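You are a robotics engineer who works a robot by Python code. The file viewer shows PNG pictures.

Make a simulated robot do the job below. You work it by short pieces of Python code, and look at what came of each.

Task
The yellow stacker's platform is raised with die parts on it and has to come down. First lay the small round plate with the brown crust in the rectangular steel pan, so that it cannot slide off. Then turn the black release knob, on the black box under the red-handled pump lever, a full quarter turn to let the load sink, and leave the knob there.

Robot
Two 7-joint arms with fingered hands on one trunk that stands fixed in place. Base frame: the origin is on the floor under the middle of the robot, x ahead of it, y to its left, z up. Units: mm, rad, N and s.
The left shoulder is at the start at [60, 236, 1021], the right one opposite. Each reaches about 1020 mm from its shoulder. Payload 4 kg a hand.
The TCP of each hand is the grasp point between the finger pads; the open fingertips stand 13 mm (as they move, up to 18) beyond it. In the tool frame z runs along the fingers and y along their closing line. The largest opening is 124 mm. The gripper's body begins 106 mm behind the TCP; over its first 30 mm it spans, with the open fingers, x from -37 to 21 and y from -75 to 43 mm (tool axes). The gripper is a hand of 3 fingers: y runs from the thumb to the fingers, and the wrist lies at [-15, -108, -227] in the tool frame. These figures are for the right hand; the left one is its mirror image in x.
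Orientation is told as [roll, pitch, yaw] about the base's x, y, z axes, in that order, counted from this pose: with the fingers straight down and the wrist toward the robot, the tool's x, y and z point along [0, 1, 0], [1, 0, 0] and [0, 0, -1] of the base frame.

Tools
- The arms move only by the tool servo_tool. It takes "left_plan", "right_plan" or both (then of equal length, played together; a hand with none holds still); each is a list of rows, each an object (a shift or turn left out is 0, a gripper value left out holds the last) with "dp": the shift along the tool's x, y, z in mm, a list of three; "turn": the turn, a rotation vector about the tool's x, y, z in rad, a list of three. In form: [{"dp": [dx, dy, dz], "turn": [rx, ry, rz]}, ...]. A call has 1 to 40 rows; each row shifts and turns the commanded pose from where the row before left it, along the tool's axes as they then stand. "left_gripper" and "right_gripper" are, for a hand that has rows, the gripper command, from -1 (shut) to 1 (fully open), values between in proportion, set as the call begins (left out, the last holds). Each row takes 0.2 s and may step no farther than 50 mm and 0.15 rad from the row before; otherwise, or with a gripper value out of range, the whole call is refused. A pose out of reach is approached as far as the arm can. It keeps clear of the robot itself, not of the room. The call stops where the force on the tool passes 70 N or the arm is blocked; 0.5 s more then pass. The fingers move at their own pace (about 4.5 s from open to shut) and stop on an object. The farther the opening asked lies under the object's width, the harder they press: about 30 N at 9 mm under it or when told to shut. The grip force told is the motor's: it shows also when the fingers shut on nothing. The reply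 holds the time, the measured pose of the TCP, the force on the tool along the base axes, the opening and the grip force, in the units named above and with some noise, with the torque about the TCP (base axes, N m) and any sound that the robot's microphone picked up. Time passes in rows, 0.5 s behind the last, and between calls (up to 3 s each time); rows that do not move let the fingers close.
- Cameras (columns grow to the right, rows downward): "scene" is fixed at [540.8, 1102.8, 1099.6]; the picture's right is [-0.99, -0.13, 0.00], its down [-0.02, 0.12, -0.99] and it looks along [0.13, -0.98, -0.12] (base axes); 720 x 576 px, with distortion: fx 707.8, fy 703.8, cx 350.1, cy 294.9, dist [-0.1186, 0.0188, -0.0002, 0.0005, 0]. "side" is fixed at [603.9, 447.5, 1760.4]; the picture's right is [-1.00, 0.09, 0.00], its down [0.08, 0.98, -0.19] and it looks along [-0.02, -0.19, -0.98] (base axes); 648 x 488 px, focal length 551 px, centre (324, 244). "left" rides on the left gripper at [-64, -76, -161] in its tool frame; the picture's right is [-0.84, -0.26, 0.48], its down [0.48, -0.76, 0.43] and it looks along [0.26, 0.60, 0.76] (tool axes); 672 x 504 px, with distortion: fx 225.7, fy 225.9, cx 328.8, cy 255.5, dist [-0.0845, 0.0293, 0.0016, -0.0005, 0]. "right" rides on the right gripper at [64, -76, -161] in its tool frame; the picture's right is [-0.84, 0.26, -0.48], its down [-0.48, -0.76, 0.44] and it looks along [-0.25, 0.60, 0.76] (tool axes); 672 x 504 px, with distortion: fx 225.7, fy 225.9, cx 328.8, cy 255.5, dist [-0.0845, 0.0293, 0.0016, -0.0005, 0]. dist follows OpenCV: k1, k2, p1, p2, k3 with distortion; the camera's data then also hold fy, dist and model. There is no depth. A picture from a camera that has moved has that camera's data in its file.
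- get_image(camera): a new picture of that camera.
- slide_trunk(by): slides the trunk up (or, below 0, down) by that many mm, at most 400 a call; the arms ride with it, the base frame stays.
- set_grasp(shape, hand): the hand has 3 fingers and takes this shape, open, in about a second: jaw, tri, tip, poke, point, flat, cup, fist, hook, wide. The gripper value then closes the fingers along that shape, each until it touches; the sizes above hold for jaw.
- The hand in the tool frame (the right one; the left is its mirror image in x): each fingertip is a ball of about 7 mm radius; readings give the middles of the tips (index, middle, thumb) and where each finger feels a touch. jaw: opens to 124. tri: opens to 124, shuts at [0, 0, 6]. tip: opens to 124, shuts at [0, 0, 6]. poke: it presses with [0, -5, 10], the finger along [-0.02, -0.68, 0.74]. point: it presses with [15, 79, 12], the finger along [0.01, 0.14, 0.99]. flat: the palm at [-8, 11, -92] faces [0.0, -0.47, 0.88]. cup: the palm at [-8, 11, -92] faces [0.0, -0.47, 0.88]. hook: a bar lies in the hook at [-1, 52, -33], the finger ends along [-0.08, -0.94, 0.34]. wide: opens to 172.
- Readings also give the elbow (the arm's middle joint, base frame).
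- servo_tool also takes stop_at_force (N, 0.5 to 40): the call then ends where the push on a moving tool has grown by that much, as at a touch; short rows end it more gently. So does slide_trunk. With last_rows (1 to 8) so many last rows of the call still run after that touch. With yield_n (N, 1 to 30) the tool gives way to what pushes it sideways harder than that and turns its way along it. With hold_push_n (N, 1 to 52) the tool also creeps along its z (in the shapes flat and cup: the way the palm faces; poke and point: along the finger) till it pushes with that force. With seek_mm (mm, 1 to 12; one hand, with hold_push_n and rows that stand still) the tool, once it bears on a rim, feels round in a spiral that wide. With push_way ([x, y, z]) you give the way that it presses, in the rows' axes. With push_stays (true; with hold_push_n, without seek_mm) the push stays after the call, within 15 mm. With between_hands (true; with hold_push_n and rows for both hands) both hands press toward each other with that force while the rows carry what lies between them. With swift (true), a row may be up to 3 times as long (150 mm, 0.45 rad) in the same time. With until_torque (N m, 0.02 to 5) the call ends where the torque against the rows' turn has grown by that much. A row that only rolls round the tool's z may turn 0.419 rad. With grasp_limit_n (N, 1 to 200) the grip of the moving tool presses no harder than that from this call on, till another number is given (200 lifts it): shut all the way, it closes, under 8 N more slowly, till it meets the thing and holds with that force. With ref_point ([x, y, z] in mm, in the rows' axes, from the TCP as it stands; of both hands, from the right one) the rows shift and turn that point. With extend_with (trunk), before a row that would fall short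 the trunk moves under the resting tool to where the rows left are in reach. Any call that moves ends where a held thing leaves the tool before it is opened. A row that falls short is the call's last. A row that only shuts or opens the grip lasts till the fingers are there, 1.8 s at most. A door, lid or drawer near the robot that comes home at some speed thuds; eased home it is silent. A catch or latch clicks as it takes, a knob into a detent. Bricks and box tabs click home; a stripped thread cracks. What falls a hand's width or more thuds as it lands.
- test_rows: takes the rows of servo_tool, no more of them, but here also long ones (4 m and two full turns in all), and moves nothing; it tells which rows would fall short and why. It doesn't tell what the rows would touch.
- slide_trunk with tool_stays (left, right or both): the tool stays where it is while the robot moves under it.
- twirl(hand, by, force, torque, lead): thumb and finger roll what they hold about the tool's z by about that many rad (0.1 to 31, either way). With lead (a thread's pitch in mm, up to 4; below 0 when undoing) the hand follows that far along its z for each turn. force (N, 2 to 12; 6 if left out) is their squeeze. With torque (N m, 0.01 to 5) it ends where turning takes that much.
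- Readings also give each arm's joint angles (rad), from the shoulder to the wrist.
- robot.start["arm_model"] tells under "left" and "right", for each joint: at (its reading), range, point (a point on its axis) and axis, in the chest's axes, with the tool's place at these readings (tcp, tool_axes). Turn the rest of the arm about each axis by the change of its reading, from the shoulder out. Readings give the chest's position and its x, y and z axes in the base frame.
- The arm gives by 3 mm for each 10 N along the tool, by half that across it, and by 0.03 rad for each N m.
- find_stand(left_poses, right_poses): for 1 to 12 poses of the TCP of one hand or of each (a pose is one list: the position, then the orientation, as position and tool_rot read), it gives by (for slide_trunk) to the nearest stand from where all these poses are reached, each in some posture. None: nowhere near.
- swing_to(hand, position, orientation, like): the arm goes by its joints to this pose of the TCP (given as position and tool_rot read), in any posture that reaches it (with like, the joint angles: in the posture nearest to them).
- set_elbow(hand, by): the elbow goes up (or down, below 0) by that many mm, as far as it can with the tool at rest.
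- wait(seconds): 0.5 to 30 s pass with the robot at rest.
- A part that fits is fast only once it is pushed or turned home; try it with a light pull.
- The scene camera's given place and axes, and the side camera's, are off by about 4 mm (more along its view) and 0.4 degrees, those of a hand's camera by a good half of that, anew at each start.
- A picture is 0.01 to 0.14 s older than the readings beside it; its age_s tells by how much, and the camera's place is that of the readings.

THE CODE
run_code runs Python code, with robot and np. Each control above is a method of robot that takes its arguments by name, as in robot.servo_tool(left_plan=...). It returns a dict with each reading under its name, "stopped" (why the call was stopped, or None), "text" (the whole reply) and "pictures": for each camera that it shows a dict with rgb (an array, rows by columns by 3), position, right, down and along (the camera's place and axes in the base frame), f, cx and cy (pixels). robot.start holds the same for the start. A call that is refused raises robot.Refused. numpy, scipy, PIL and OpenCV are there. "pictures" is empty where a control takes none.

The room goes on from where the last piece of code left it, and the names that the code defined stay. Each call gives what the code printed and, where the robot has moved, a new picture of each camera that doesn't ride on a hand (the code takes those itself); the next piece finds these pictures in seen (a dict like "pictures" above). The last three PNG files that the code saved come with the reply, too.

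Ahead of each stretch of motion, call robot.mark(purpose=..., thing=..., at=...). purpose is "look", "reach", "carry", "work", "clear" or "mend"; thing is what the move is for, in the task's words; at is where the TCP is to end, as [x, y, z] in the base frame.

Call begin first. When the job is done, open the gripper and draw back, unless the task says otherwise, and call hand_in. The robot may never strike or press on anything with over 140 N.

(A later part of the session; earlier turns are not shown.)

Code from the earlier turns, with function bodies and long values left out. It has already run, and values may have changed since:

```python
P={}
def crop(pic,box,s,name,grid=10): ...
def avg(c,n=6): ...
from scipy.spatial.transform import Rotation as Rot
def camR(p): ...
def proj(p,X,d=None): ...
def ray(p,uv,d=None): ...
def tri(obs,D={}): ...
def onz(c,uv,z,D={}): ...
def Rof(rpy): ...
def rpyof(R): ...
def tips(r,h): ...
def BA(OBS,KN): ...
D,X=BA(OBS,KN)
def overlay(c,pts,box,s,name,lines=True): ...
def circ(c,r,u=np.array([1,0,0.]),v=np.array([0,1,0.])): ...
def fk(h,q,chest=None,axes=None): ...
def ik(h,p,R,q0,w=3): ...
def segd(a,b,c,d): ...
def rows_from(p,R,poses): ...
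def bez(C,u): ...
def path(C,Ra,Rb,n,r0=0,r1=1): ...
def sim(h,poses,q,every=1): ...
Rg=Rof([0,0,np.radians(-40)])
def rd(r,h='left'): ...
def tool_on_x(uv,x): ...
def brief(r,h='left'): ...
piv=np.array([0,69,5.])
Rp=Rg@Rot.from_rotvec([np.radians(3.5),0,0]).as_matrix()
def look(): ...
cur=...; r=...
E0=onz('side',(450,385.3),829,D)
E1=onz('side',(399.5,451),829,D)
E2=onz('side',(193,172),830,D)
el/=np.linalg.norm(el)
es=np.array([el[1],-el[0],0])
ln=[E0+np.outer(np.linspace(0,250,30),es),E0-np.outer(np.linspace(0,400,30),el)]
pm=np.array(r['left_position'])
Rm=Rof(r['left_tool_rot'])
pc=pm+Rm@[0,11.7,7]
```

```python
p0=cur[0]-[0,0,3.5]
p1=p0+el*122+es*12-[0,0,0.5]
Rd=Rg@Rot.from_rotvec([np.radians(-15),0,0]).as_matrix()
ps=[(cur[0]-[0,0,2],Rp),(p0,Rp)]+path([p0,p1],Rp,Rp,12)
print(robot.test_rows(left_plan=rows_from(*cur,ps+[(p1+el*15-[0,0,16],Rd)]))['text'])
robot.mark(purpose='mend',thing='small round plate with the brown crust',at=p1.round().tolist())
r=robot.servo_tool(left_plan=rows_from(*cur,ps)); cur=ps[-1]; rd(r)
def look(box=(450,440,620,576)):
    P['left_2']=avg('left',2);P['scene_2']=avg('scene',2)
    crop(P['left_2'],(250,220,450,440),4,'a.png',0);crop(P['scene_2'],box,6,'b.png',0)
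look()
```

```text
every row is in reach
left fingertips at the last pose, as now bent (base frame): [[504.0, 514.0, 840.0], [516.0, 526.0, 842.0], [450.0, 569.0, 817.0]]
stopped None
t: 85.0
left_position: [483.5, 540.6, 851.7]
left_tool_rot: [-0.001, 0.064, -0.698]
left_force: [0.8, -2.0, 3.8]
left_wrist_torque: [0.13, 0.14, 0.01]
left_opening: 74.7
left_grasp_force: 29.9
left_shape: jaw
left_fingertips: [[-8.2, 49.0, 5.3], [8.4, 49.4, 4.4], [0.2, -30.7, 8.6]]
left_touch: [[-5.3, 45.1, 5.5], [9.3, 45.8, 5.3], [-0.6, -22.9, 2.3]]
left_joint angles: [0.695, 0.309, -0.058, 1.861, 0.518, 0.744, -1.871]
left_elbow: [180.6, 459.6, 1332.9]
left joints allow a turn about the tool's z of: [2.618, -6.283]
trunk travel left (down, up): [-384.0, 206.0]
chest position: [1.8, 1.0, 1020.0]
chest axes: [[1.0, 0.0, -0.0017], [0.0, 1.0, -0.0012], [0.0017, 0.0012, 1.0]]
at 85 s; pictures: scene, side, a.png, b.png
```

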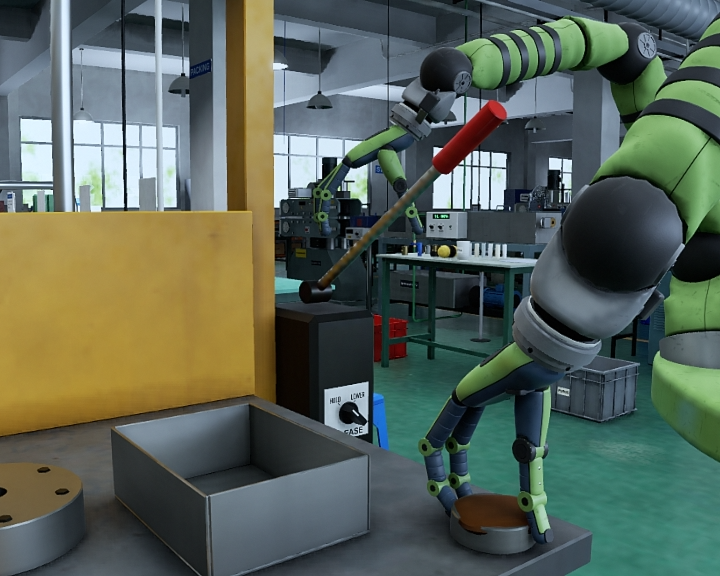

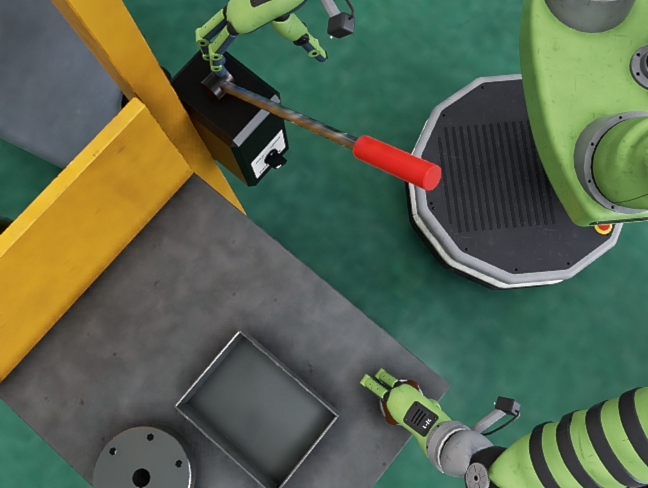

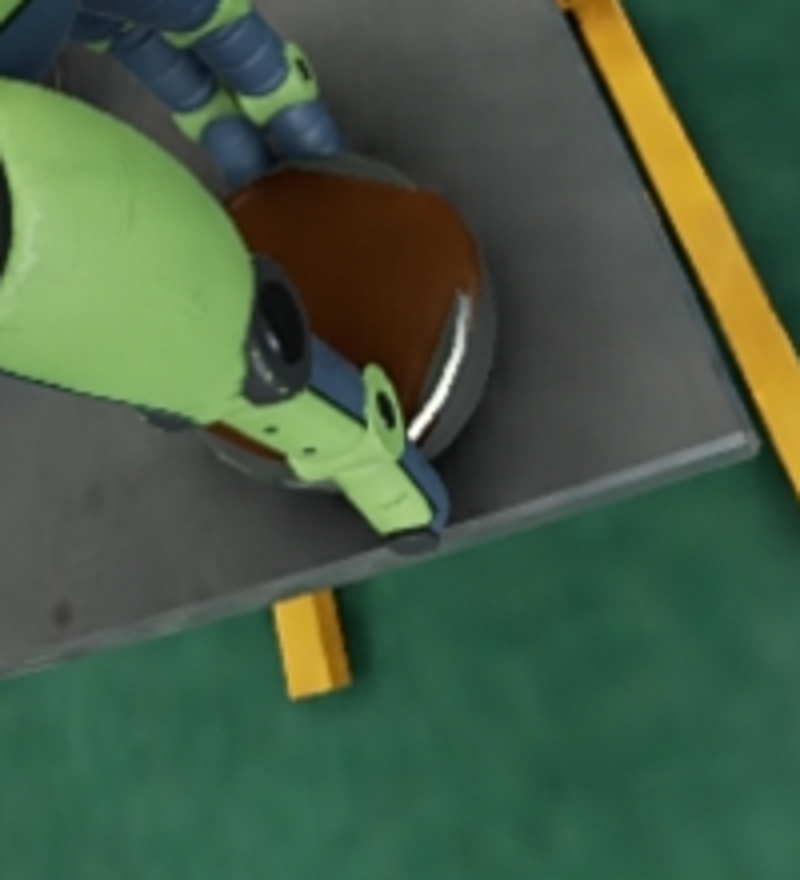

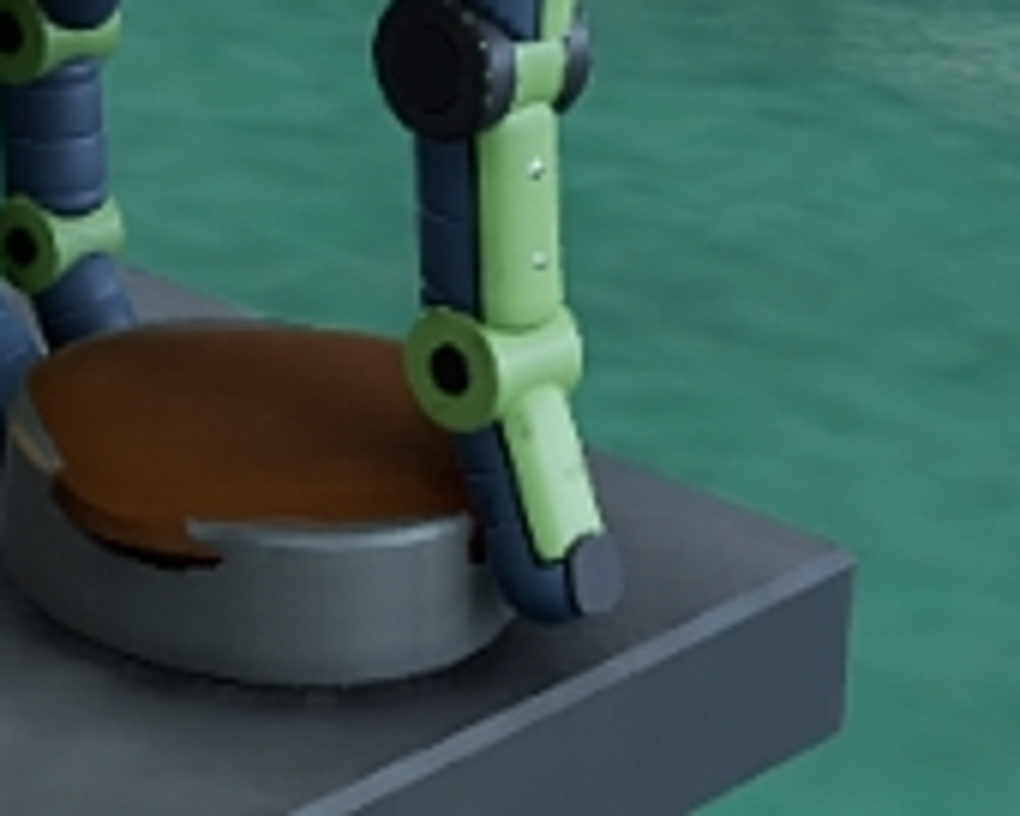

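```python
ps=path([cur[0],cur[0]+el*6],Rp,Rp,2)
r=robot.servo_tool(left_plan=rows_from(*cur,ps)); cur=ps[-1]; brief(r)
pm=np.array(r['left_position']);Rm=Rof(r['left_tool_rot']);pc=pm+Rm@[0.7,11.8,7]
print(pc,'to end',(E0-pc)@el)
tipw=np.array([*pc[:2],845.5])+42*Rg[:,1]; gd=tipw-Rd@piv
robot.mark(purpose='mend',thing='small round plate with the brown crust',at=gd.round().tolist())
ps=[cur]*4+path([cur[0],gd],Rp,Rd,10)
r=robot.servo_tool(left_plan=rows_from(*cur,ps),left_gripper=1); cur=ps[-1]; rd(r)
look((430,430,610,576))
cs=[circ([*pc[:2],850.5],35.3),circ([*pc[:2],829.5],35.3),ln[0]]
overlay('left_2',cs,(250,200,450,440),4,'a.png')
print(Rof(r['left_tool_rot']).T@(pc-r['left_position']))
```

```text
85.8 None [479.4, 545.3, 851.5] F [2.2, -1.6, 2.6] None T [0.16, 0.14, -0.02] op 74.7 29.6 [[-8.2, 49.0, 5.3], [8.4, 49.4, 4.4], [0.2, -30.7, 8.6]] [[-5.3, 45.5, 6.6], [8.9, 45.7, 5.4], [-0.6, -22.8, 1.6]]
[488.53 538.56 843.76] to end 43.014707113764
stopped None
t: 90.2
left_position: [468.9, 554.9, 832.7]
left_tool_rot: [0.0, -0.261, -0.696]
left_force: [0.1, -0.9, 0.2]
left_wrist_torque: [-0.02, 0.02, -0.02]
left_opening: 118.8
left_grasp_force: 0.1
left_shape: jaw
left_fingertips: [[-8.4, 68.5, 4.5], [9.1, 68.8, 4.6], [0.2, -69.4, 1.3]]
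left_joint angles: [0.981, 0.384, 0.044, 1.862, 0.897, 0.941, -2.335]
left_elbow: [164.8, 502.0, 1302.1]
left joints allow a turn about the tool's z of: [2.443, -1.222]
trunk travel left (down, up): [-384.0, 206.0]
chest position: [1.7, 1.5, 1020.0]
chest axes: [[1.0, 0.0, -0.0016], [0.0, 1.0, -0.0016], [0.0016, 0.0016, 1.0]]
[ 0.05 27.53 -4.09]
at 90 s; pictures: scene, side, b.png, a.png
```

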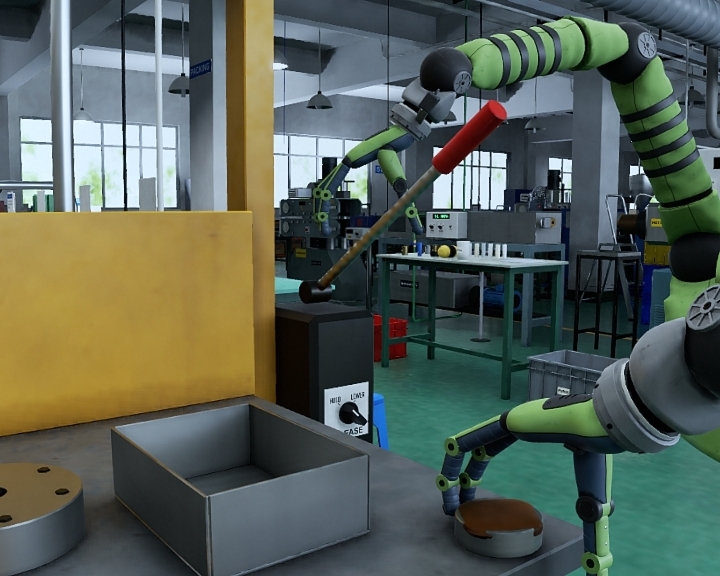

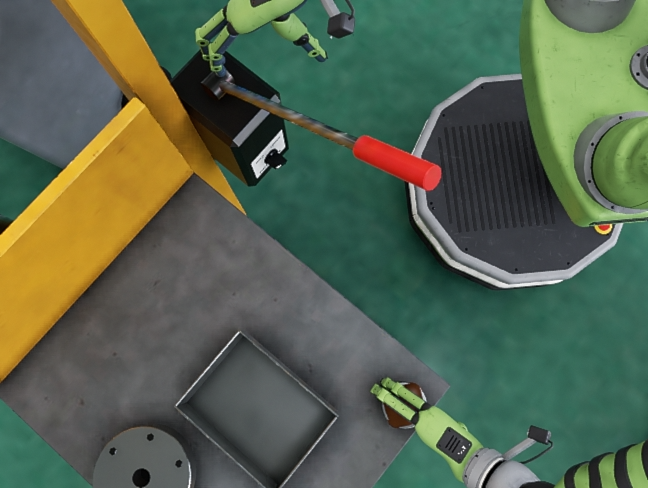

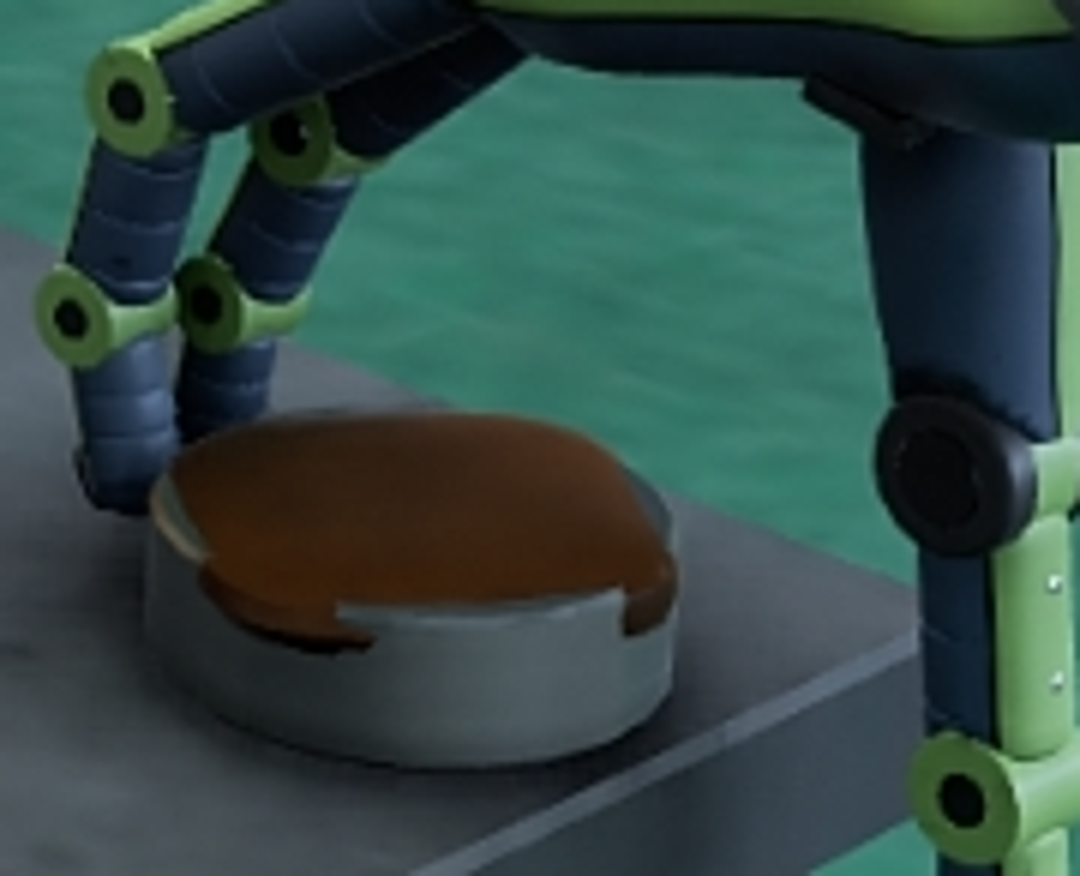

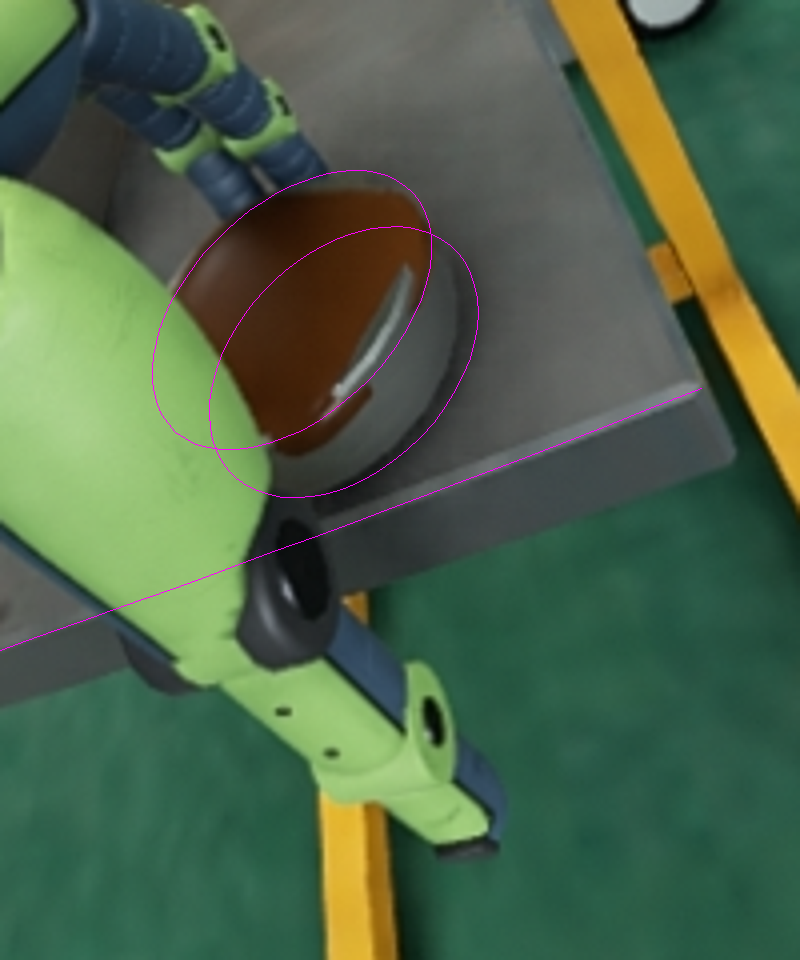

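```python
P['side_2']=avg('side',3)
T=list(tips(r,'left'))
overlay('side_2',cs[:1]+T,(360,365,440,445),10,'a.png')
overlay('scene_2',cs+T,(430,480,570,576),7,'b.png')
```

```text
at 90 s; pictures: a.png, b.png
```

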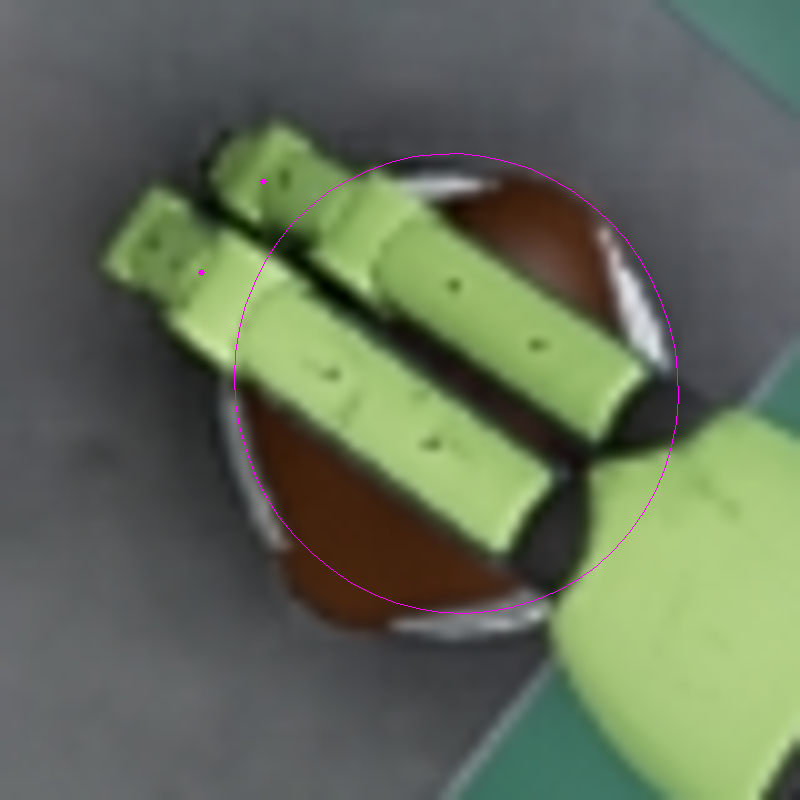

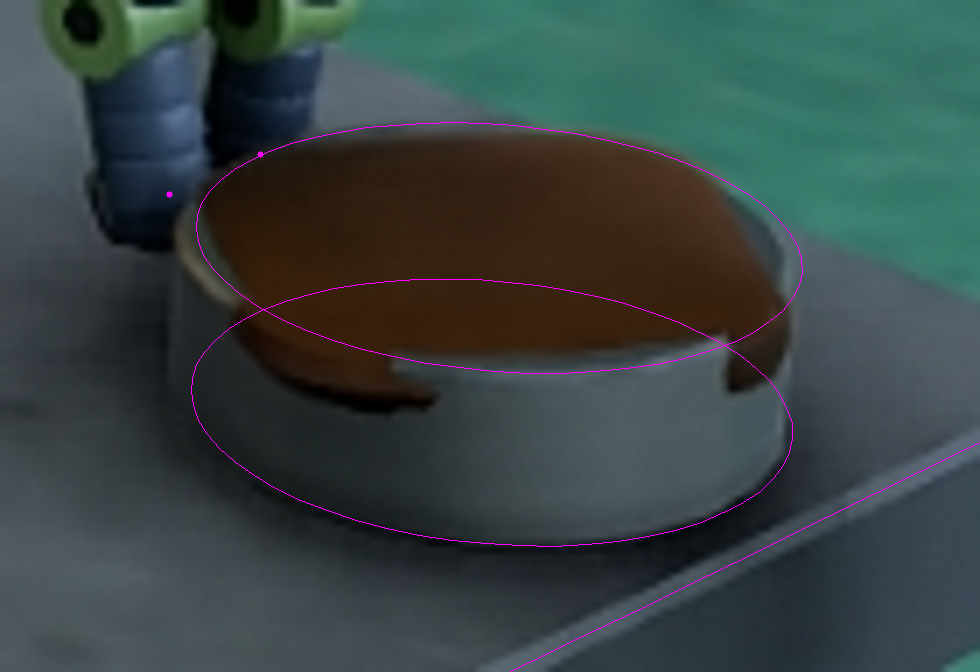

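```python
ps=[(cur[0]+2.2*Rd[:,0]-[0,0,0.7],Rd)]
r=robot.servo_tool(left_plan=rows_from(*cur,ps)); cur=ps[-1]; brief(r)
r=robot.servo_tool(left_plan=[{}],left_gripper=-1); brief(r)
look((430,430,610,576))
```

```text
90.7 None [471.7, 555.9, 831.6] F [-0.1, 0.0, -0.6] None T [0.01, 0.04, -0.01] op 118.8 0.0 [[-8.4, 68.5, 4.5], [9.1, 68.8, 4.6], [0.2, -69.4, 1.3]] None
94.4 None [470.6, 556.8, 828.9] F [-0.2, 0.7, 0.4] [-0.1, -0.14, -0.17] T [0.06, 0.01, -0.01] op 93.3 29.8 [[-8.6, 51.6, 6.8], [8.9, 54.4, 5.4], [0.4, -30.4, 9.8]] [[-7.5, 47.7, 5.6], [9.1, 50.6, 4.1], [-2.3, -15.7, -14.7]]
at 94 s; pictures: scene, side, a.png, b.png
```

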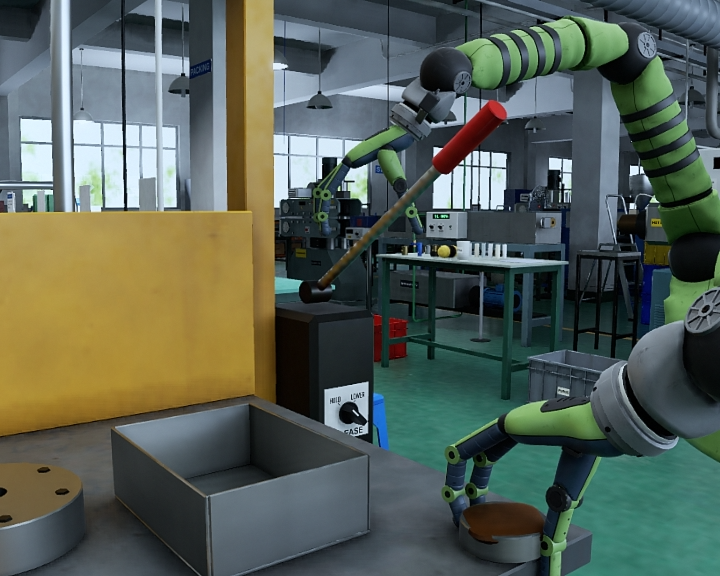

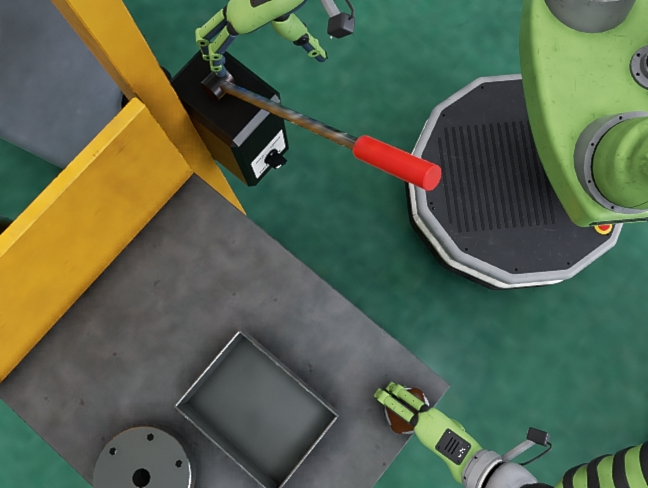

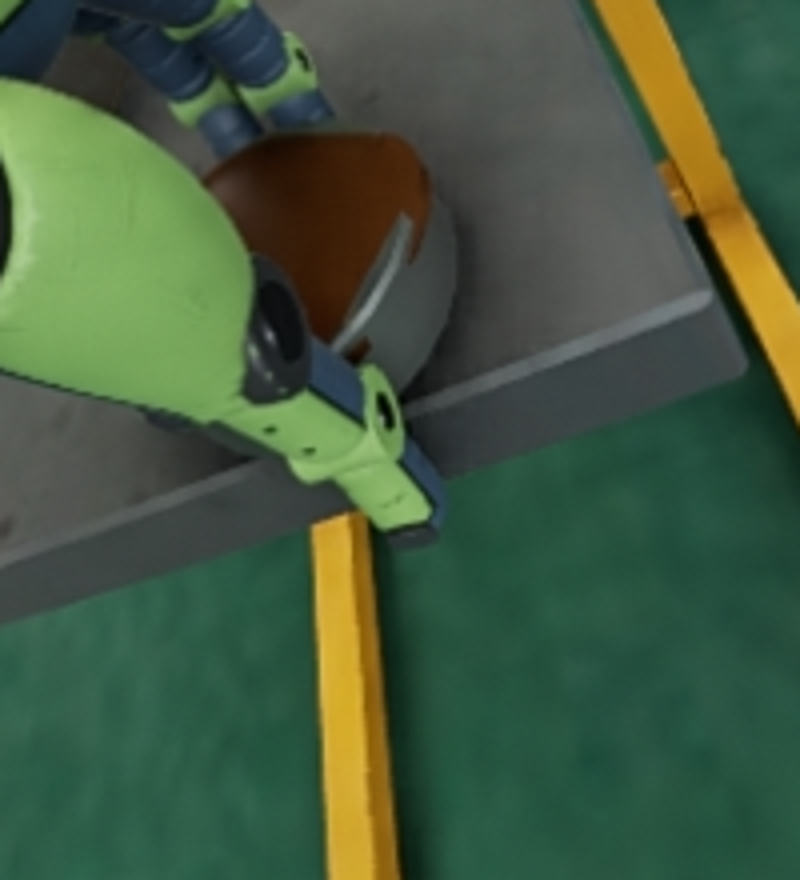

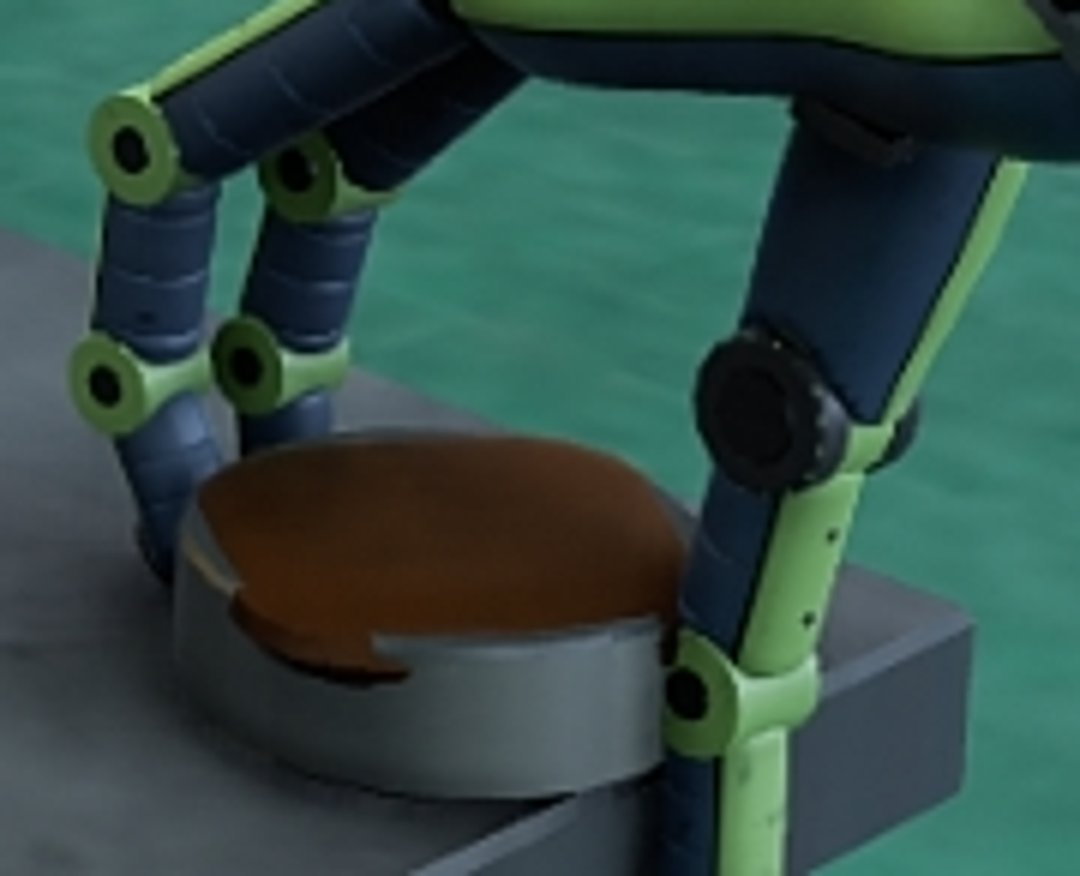

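```python
P['side_2']=avg('side',3);P['left_2']=avg('left',3);P['scene_2']=avg('scene',3)
pm=np.array(r['left_position']);Rm=Rof(r['left_tool_rot'])
pc=pm+15.5*Rg[:,1]+4*Rg[:,0]
cs=[circ([*pc[:2],851],35.5),circ([*pc[:2],830],35.5)]
T=list(tips(r,'left'))
overlay('side_2',cs[:1]+T,(360,365,440,445),10,'a.png')
overlay('scene_2',cs+T,(430,480,590,576),6,'b.png')
overlay('left_2',cs+T,(270,220,400,380),6,'c.png')
print(pc,(E0-pc)@el)
```

```text
[485.04 549.9  828.9 ] 32.53373601771289
at 94 s; pictures: a.png, b.png, c.png
```

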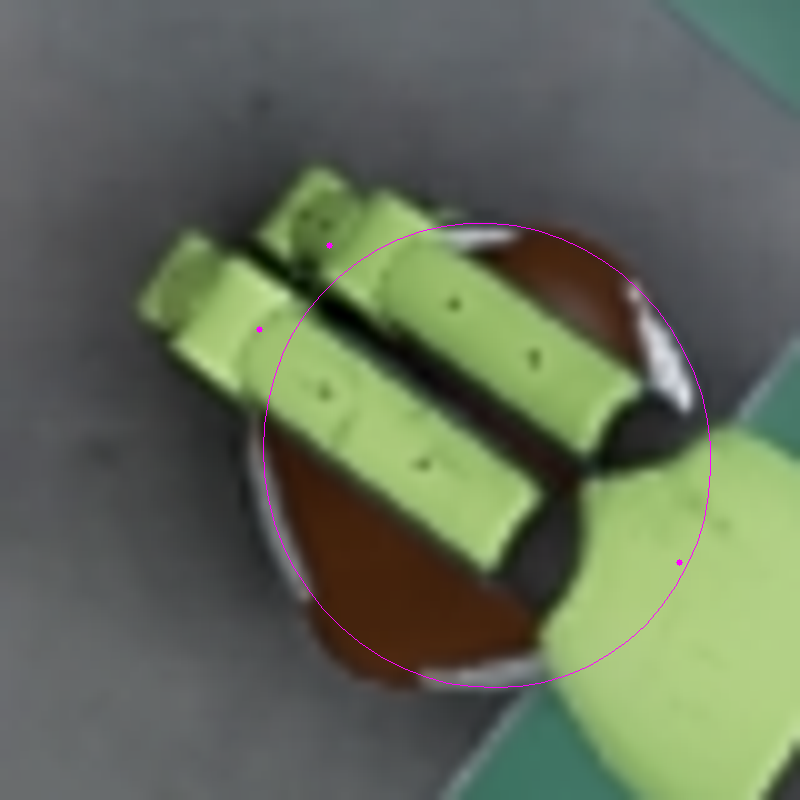

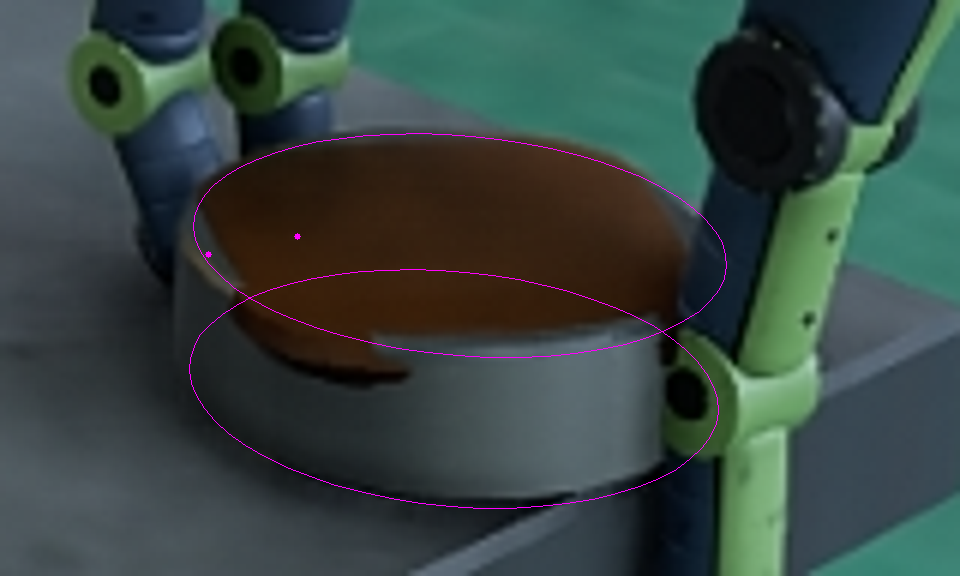

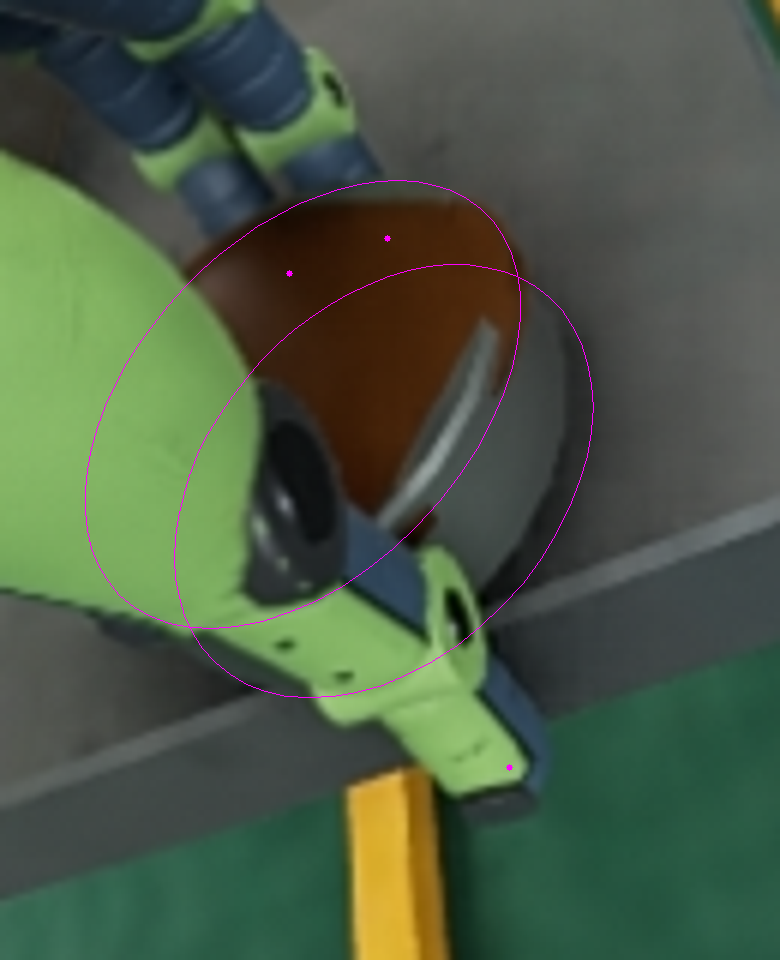

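```python
robot.mark(purpose='carry',thing='small round plate with the brown crust',at=[712,532,853])
ps=path([cur[0],cur[0]+[0,0,9]],Rd,Rd,5)
r=robot.servo_tool(left_plan=rows_from(*cur,ps)+[{}]*2); cur=ps[-1]; brief(r)
look((430,430,610,576))
```

```text
96.8 None [469.5, 554.9, 841.2] F [0.6, -0.8, -5.3] [-0.09, 0.19, -5.55] T [0.0, 0.1, 0.03] op 79.7 29.6 [[-7.8, 51.9, 5.8], [10.4, 54.5, 5.5], [-1.2, -32.0, 9.3]] [[-7.9, 48.4, 4.9], [8.4, 50.4, 3.6], [-2.1, -16.1, -14.6]]
at 97 s; pictures: scene, side, a.png, b.png
```

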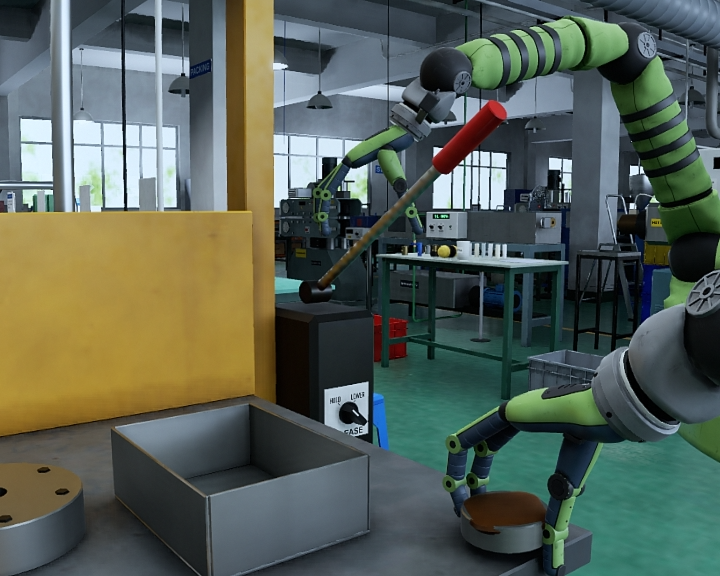

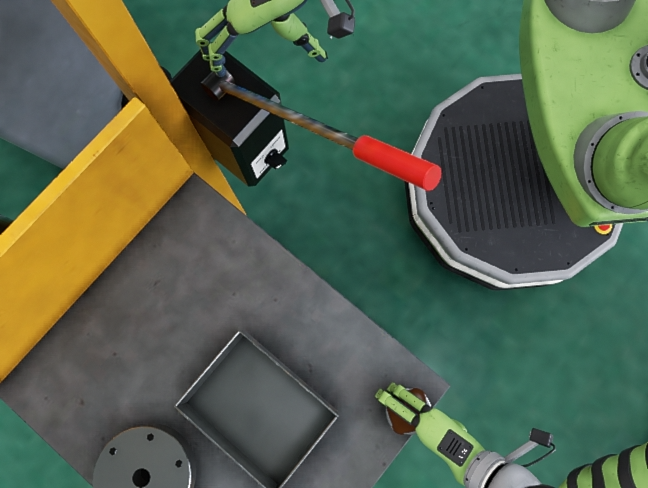

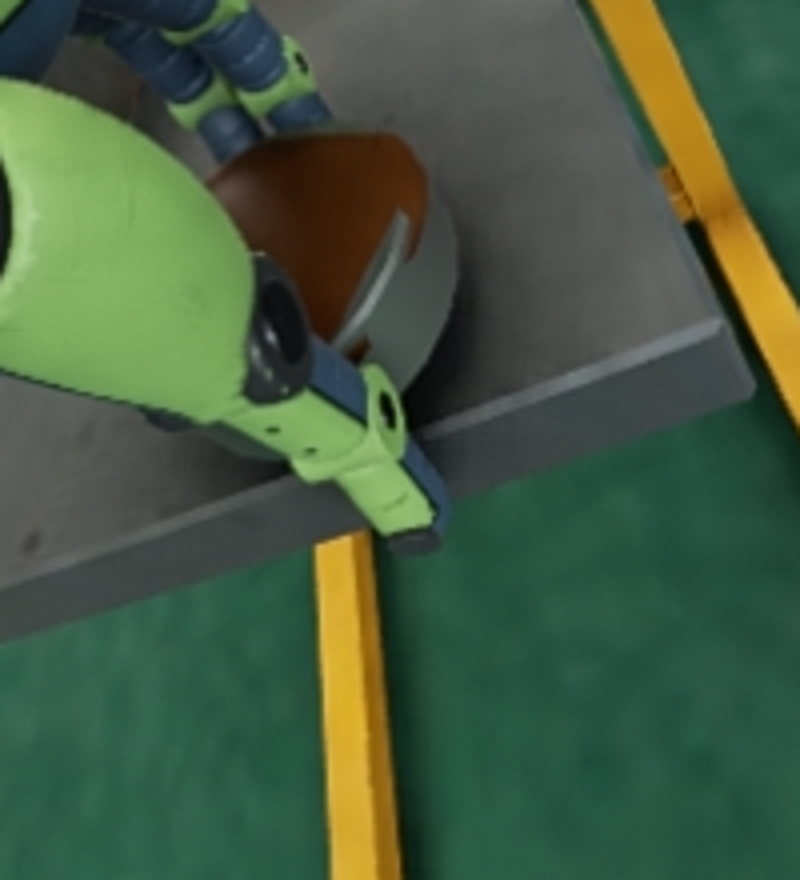

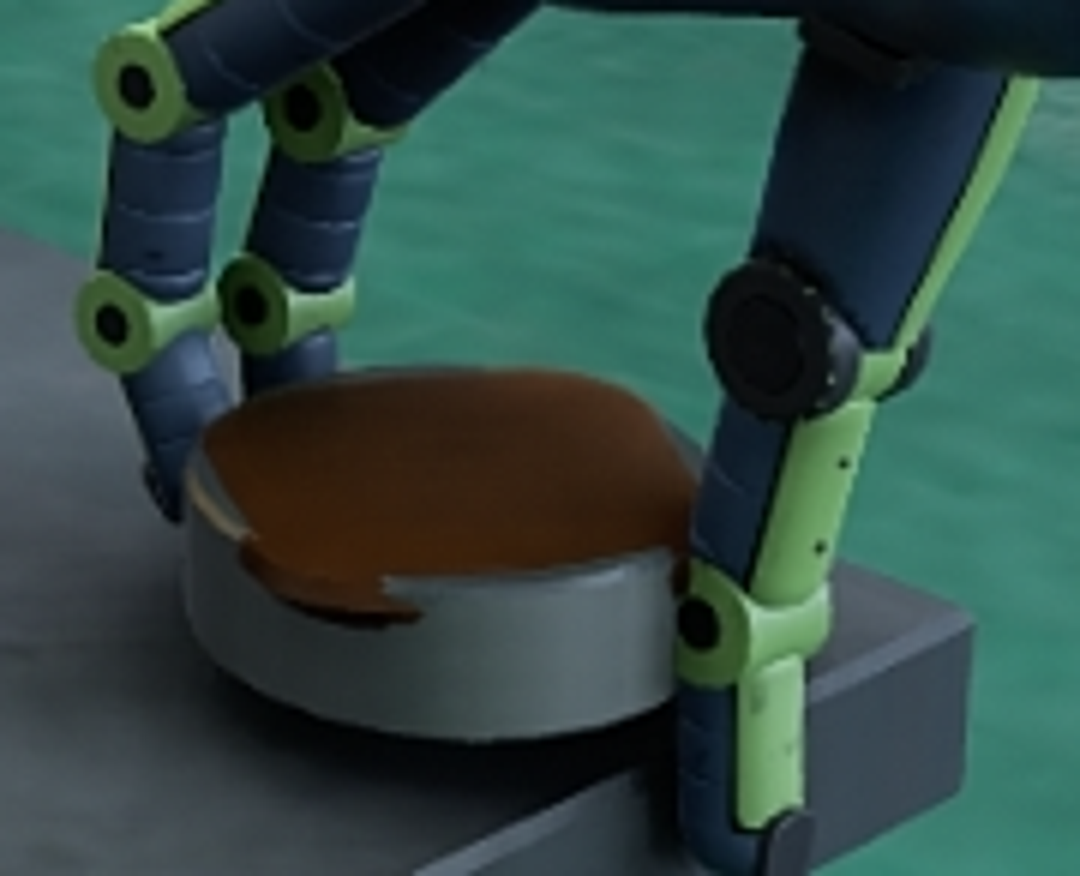

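```python
o,v=ray(P['scene'],(250,463.3),D['scene']); print('floor',o+v*(407.5-o[1])/v[1])
Re=Rg@Rot.from_rotvec([np.radians(2),0,0]).as_matrix()
p0=cur[0]; pe=np.array([712,527.7,860.])
ps=path([p0,p0+[0,0,115],[490,553,1000],[712,527.7,1005],[712,527.7,950],pe],Rd,Re,22,.15,.85)
A_,B_,C_=X['panA'],X['panB'],X['panC'];D_=B_+C_-A_
rim=np.vstack([np.linspace(a,b,60) for a,b in [(A_,B_),(B_,D_),(D_,C_),(C_,A_)]])
pl=(circ(16*Rg[:,1]+5*Rg[:,0],36))@Rd
hp=np.vstack([pl,[[0,-32,17],[0,-40,9],[0,-35,-20],[-16,60,10],[17,62,10],[-18,75,-20],[20,80,-20],[20,80,-50]]])
dm=[np.linalg.norm((p+hp@R.T)[:,None]-rim[None],axis=2).min() for p,R in ps]
print(np.round(dm)); print([p.round().tolist() for p,R in ps[::3]])
t=robot.test_rows(left_plan=rows_from(*cur,ps))['text'];print(t)
if min(dm)>17 and 'every row' in t:
    robot.mark(purpose='carry',thing='small round plate with the brown crust',at=[712,528,850])
    r=robot.servo_tool(left_plan=rows_from(*cur,ps)); cur=ps[-1]; brief(r)
    look((160,380,340,520))
```

```text
floor [737.57 407.5  834.76]
[63. 62. 65. 65. 64. 63. 62. 62. 65. 69. 64. 56. 52. 51. 51. 45. 40. 37. 30. 27. 30. 27.]
[[470.0, 557.0, 853.0], [476.0, 556.0, 902.0], [506.0, 552.0, 950.0], [571.0, 544.0, 976.0], [647.0, 535.0, 971.0], [696.0, 530.0, 940.0], [711.0, 528.0, 896.0], [712.0, 528.0, 860.0]]
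every row is in reach
left fingertips at the last pose, as now bent (base frame): [[747.0, 487.0, 852.0], [761.0, 498.0, 853.0], [687.0, 546.0, 852.0]]
101.7 None [712.7, 525.1, 859.6] F [0.8, 0.0, -5.5] None T [0.04, 0.12, -0.02] op 77.8 29.7 [[-7.8, 51.9, 5.8], [10.4, 54.5, 5.5], [-1.2, -32.0, 9.3]] [[-6.2, 49.2, 4.8], [8.9, 50.2, 4.0], [-2.9, -14.3, -15.4]]
at 102 s; pictures: scene, side, a.png, b.png
```

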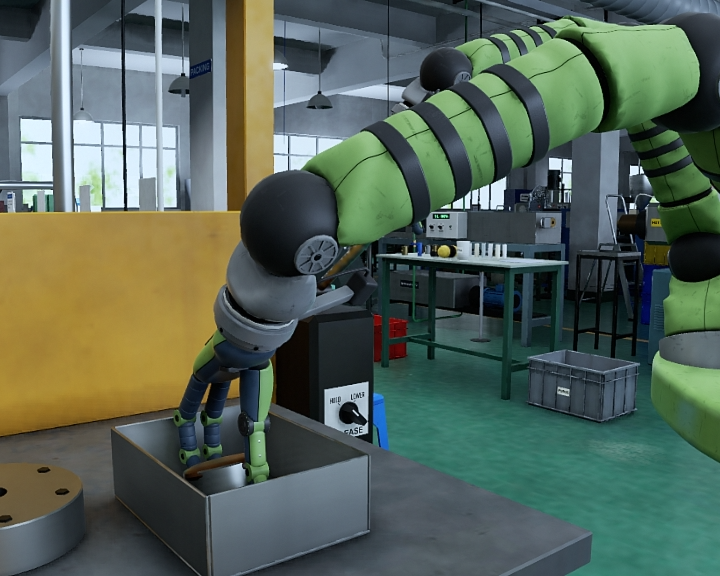

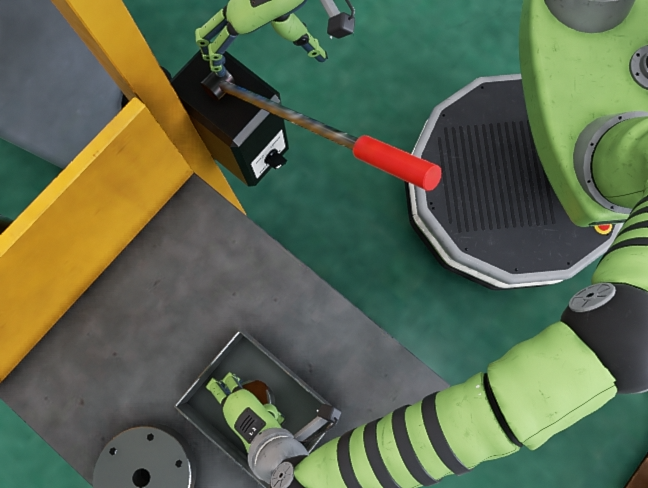

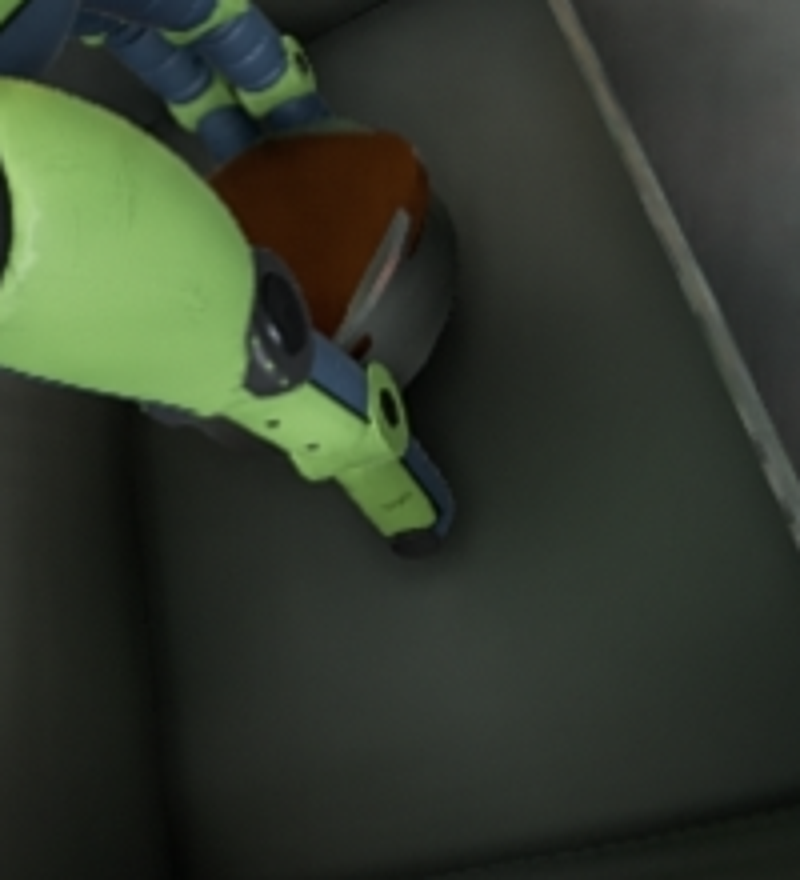

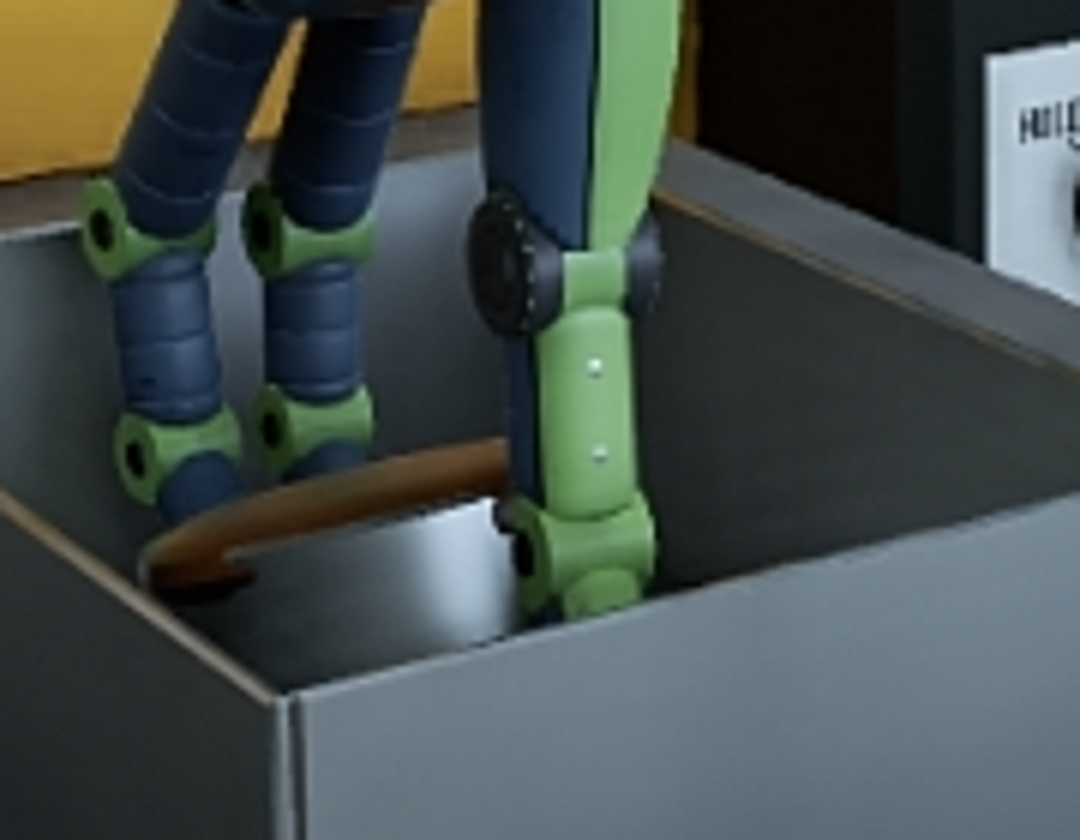

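```python
ps=[(cur[0]-[0,0,k],Re) for k in (2.5,5,7,8.5,10,11.5,13,14.5,16)]
r=robot.servo_tool(left_plan=rows_from(*cur,ps),stop_at_force=4); brief(r)
if r['stopped']:
    r=robot.servo_tool(left_plan=[{},{}],grasp_limit_n=4); brief(r)
look((160,380,340,520))
```

```text
104.0 stopped in row 9 (left hand): the force on the tool changed by as much as was asked; the commanded pose now lies on the row's line, as far along as the tool got [713.0, 525.7, 849.8] F [-0.8, 1.1, -3.9] None T [-0.04, 0.0, -0.01] op 78.3 30.1 [[-8.3, 51.6, 7.7], [9.5, 54.8, 5.4], [-0.8, -32.8, 8.5]] [[-5.8, 47.7, 5.5], [8.0, 49.8, 3.8], [-2.7, -16.2, -14.6]]
105.5 stopped in row 2 (left hand): the held thing left the tool; the commanded pose is now the measured one [714.0, 523.3, 850.0] F [1.5, -1.3, -0.3] [0.17, -0.21, -2.31] T [0.04, 0.01, -0.02] op 73.0 5.3 [[-7.1, 48.7, 4.7], [9.1, 51.4, 4.8], [0.3, -36.9, 7.2]] [[-5.0, 44.7, 4.2], [7.7, 46.3, 5.6], [-0.5, -23.1, -3.1]]
at 106 s; pictures: scene, side, a.png, b.png
```

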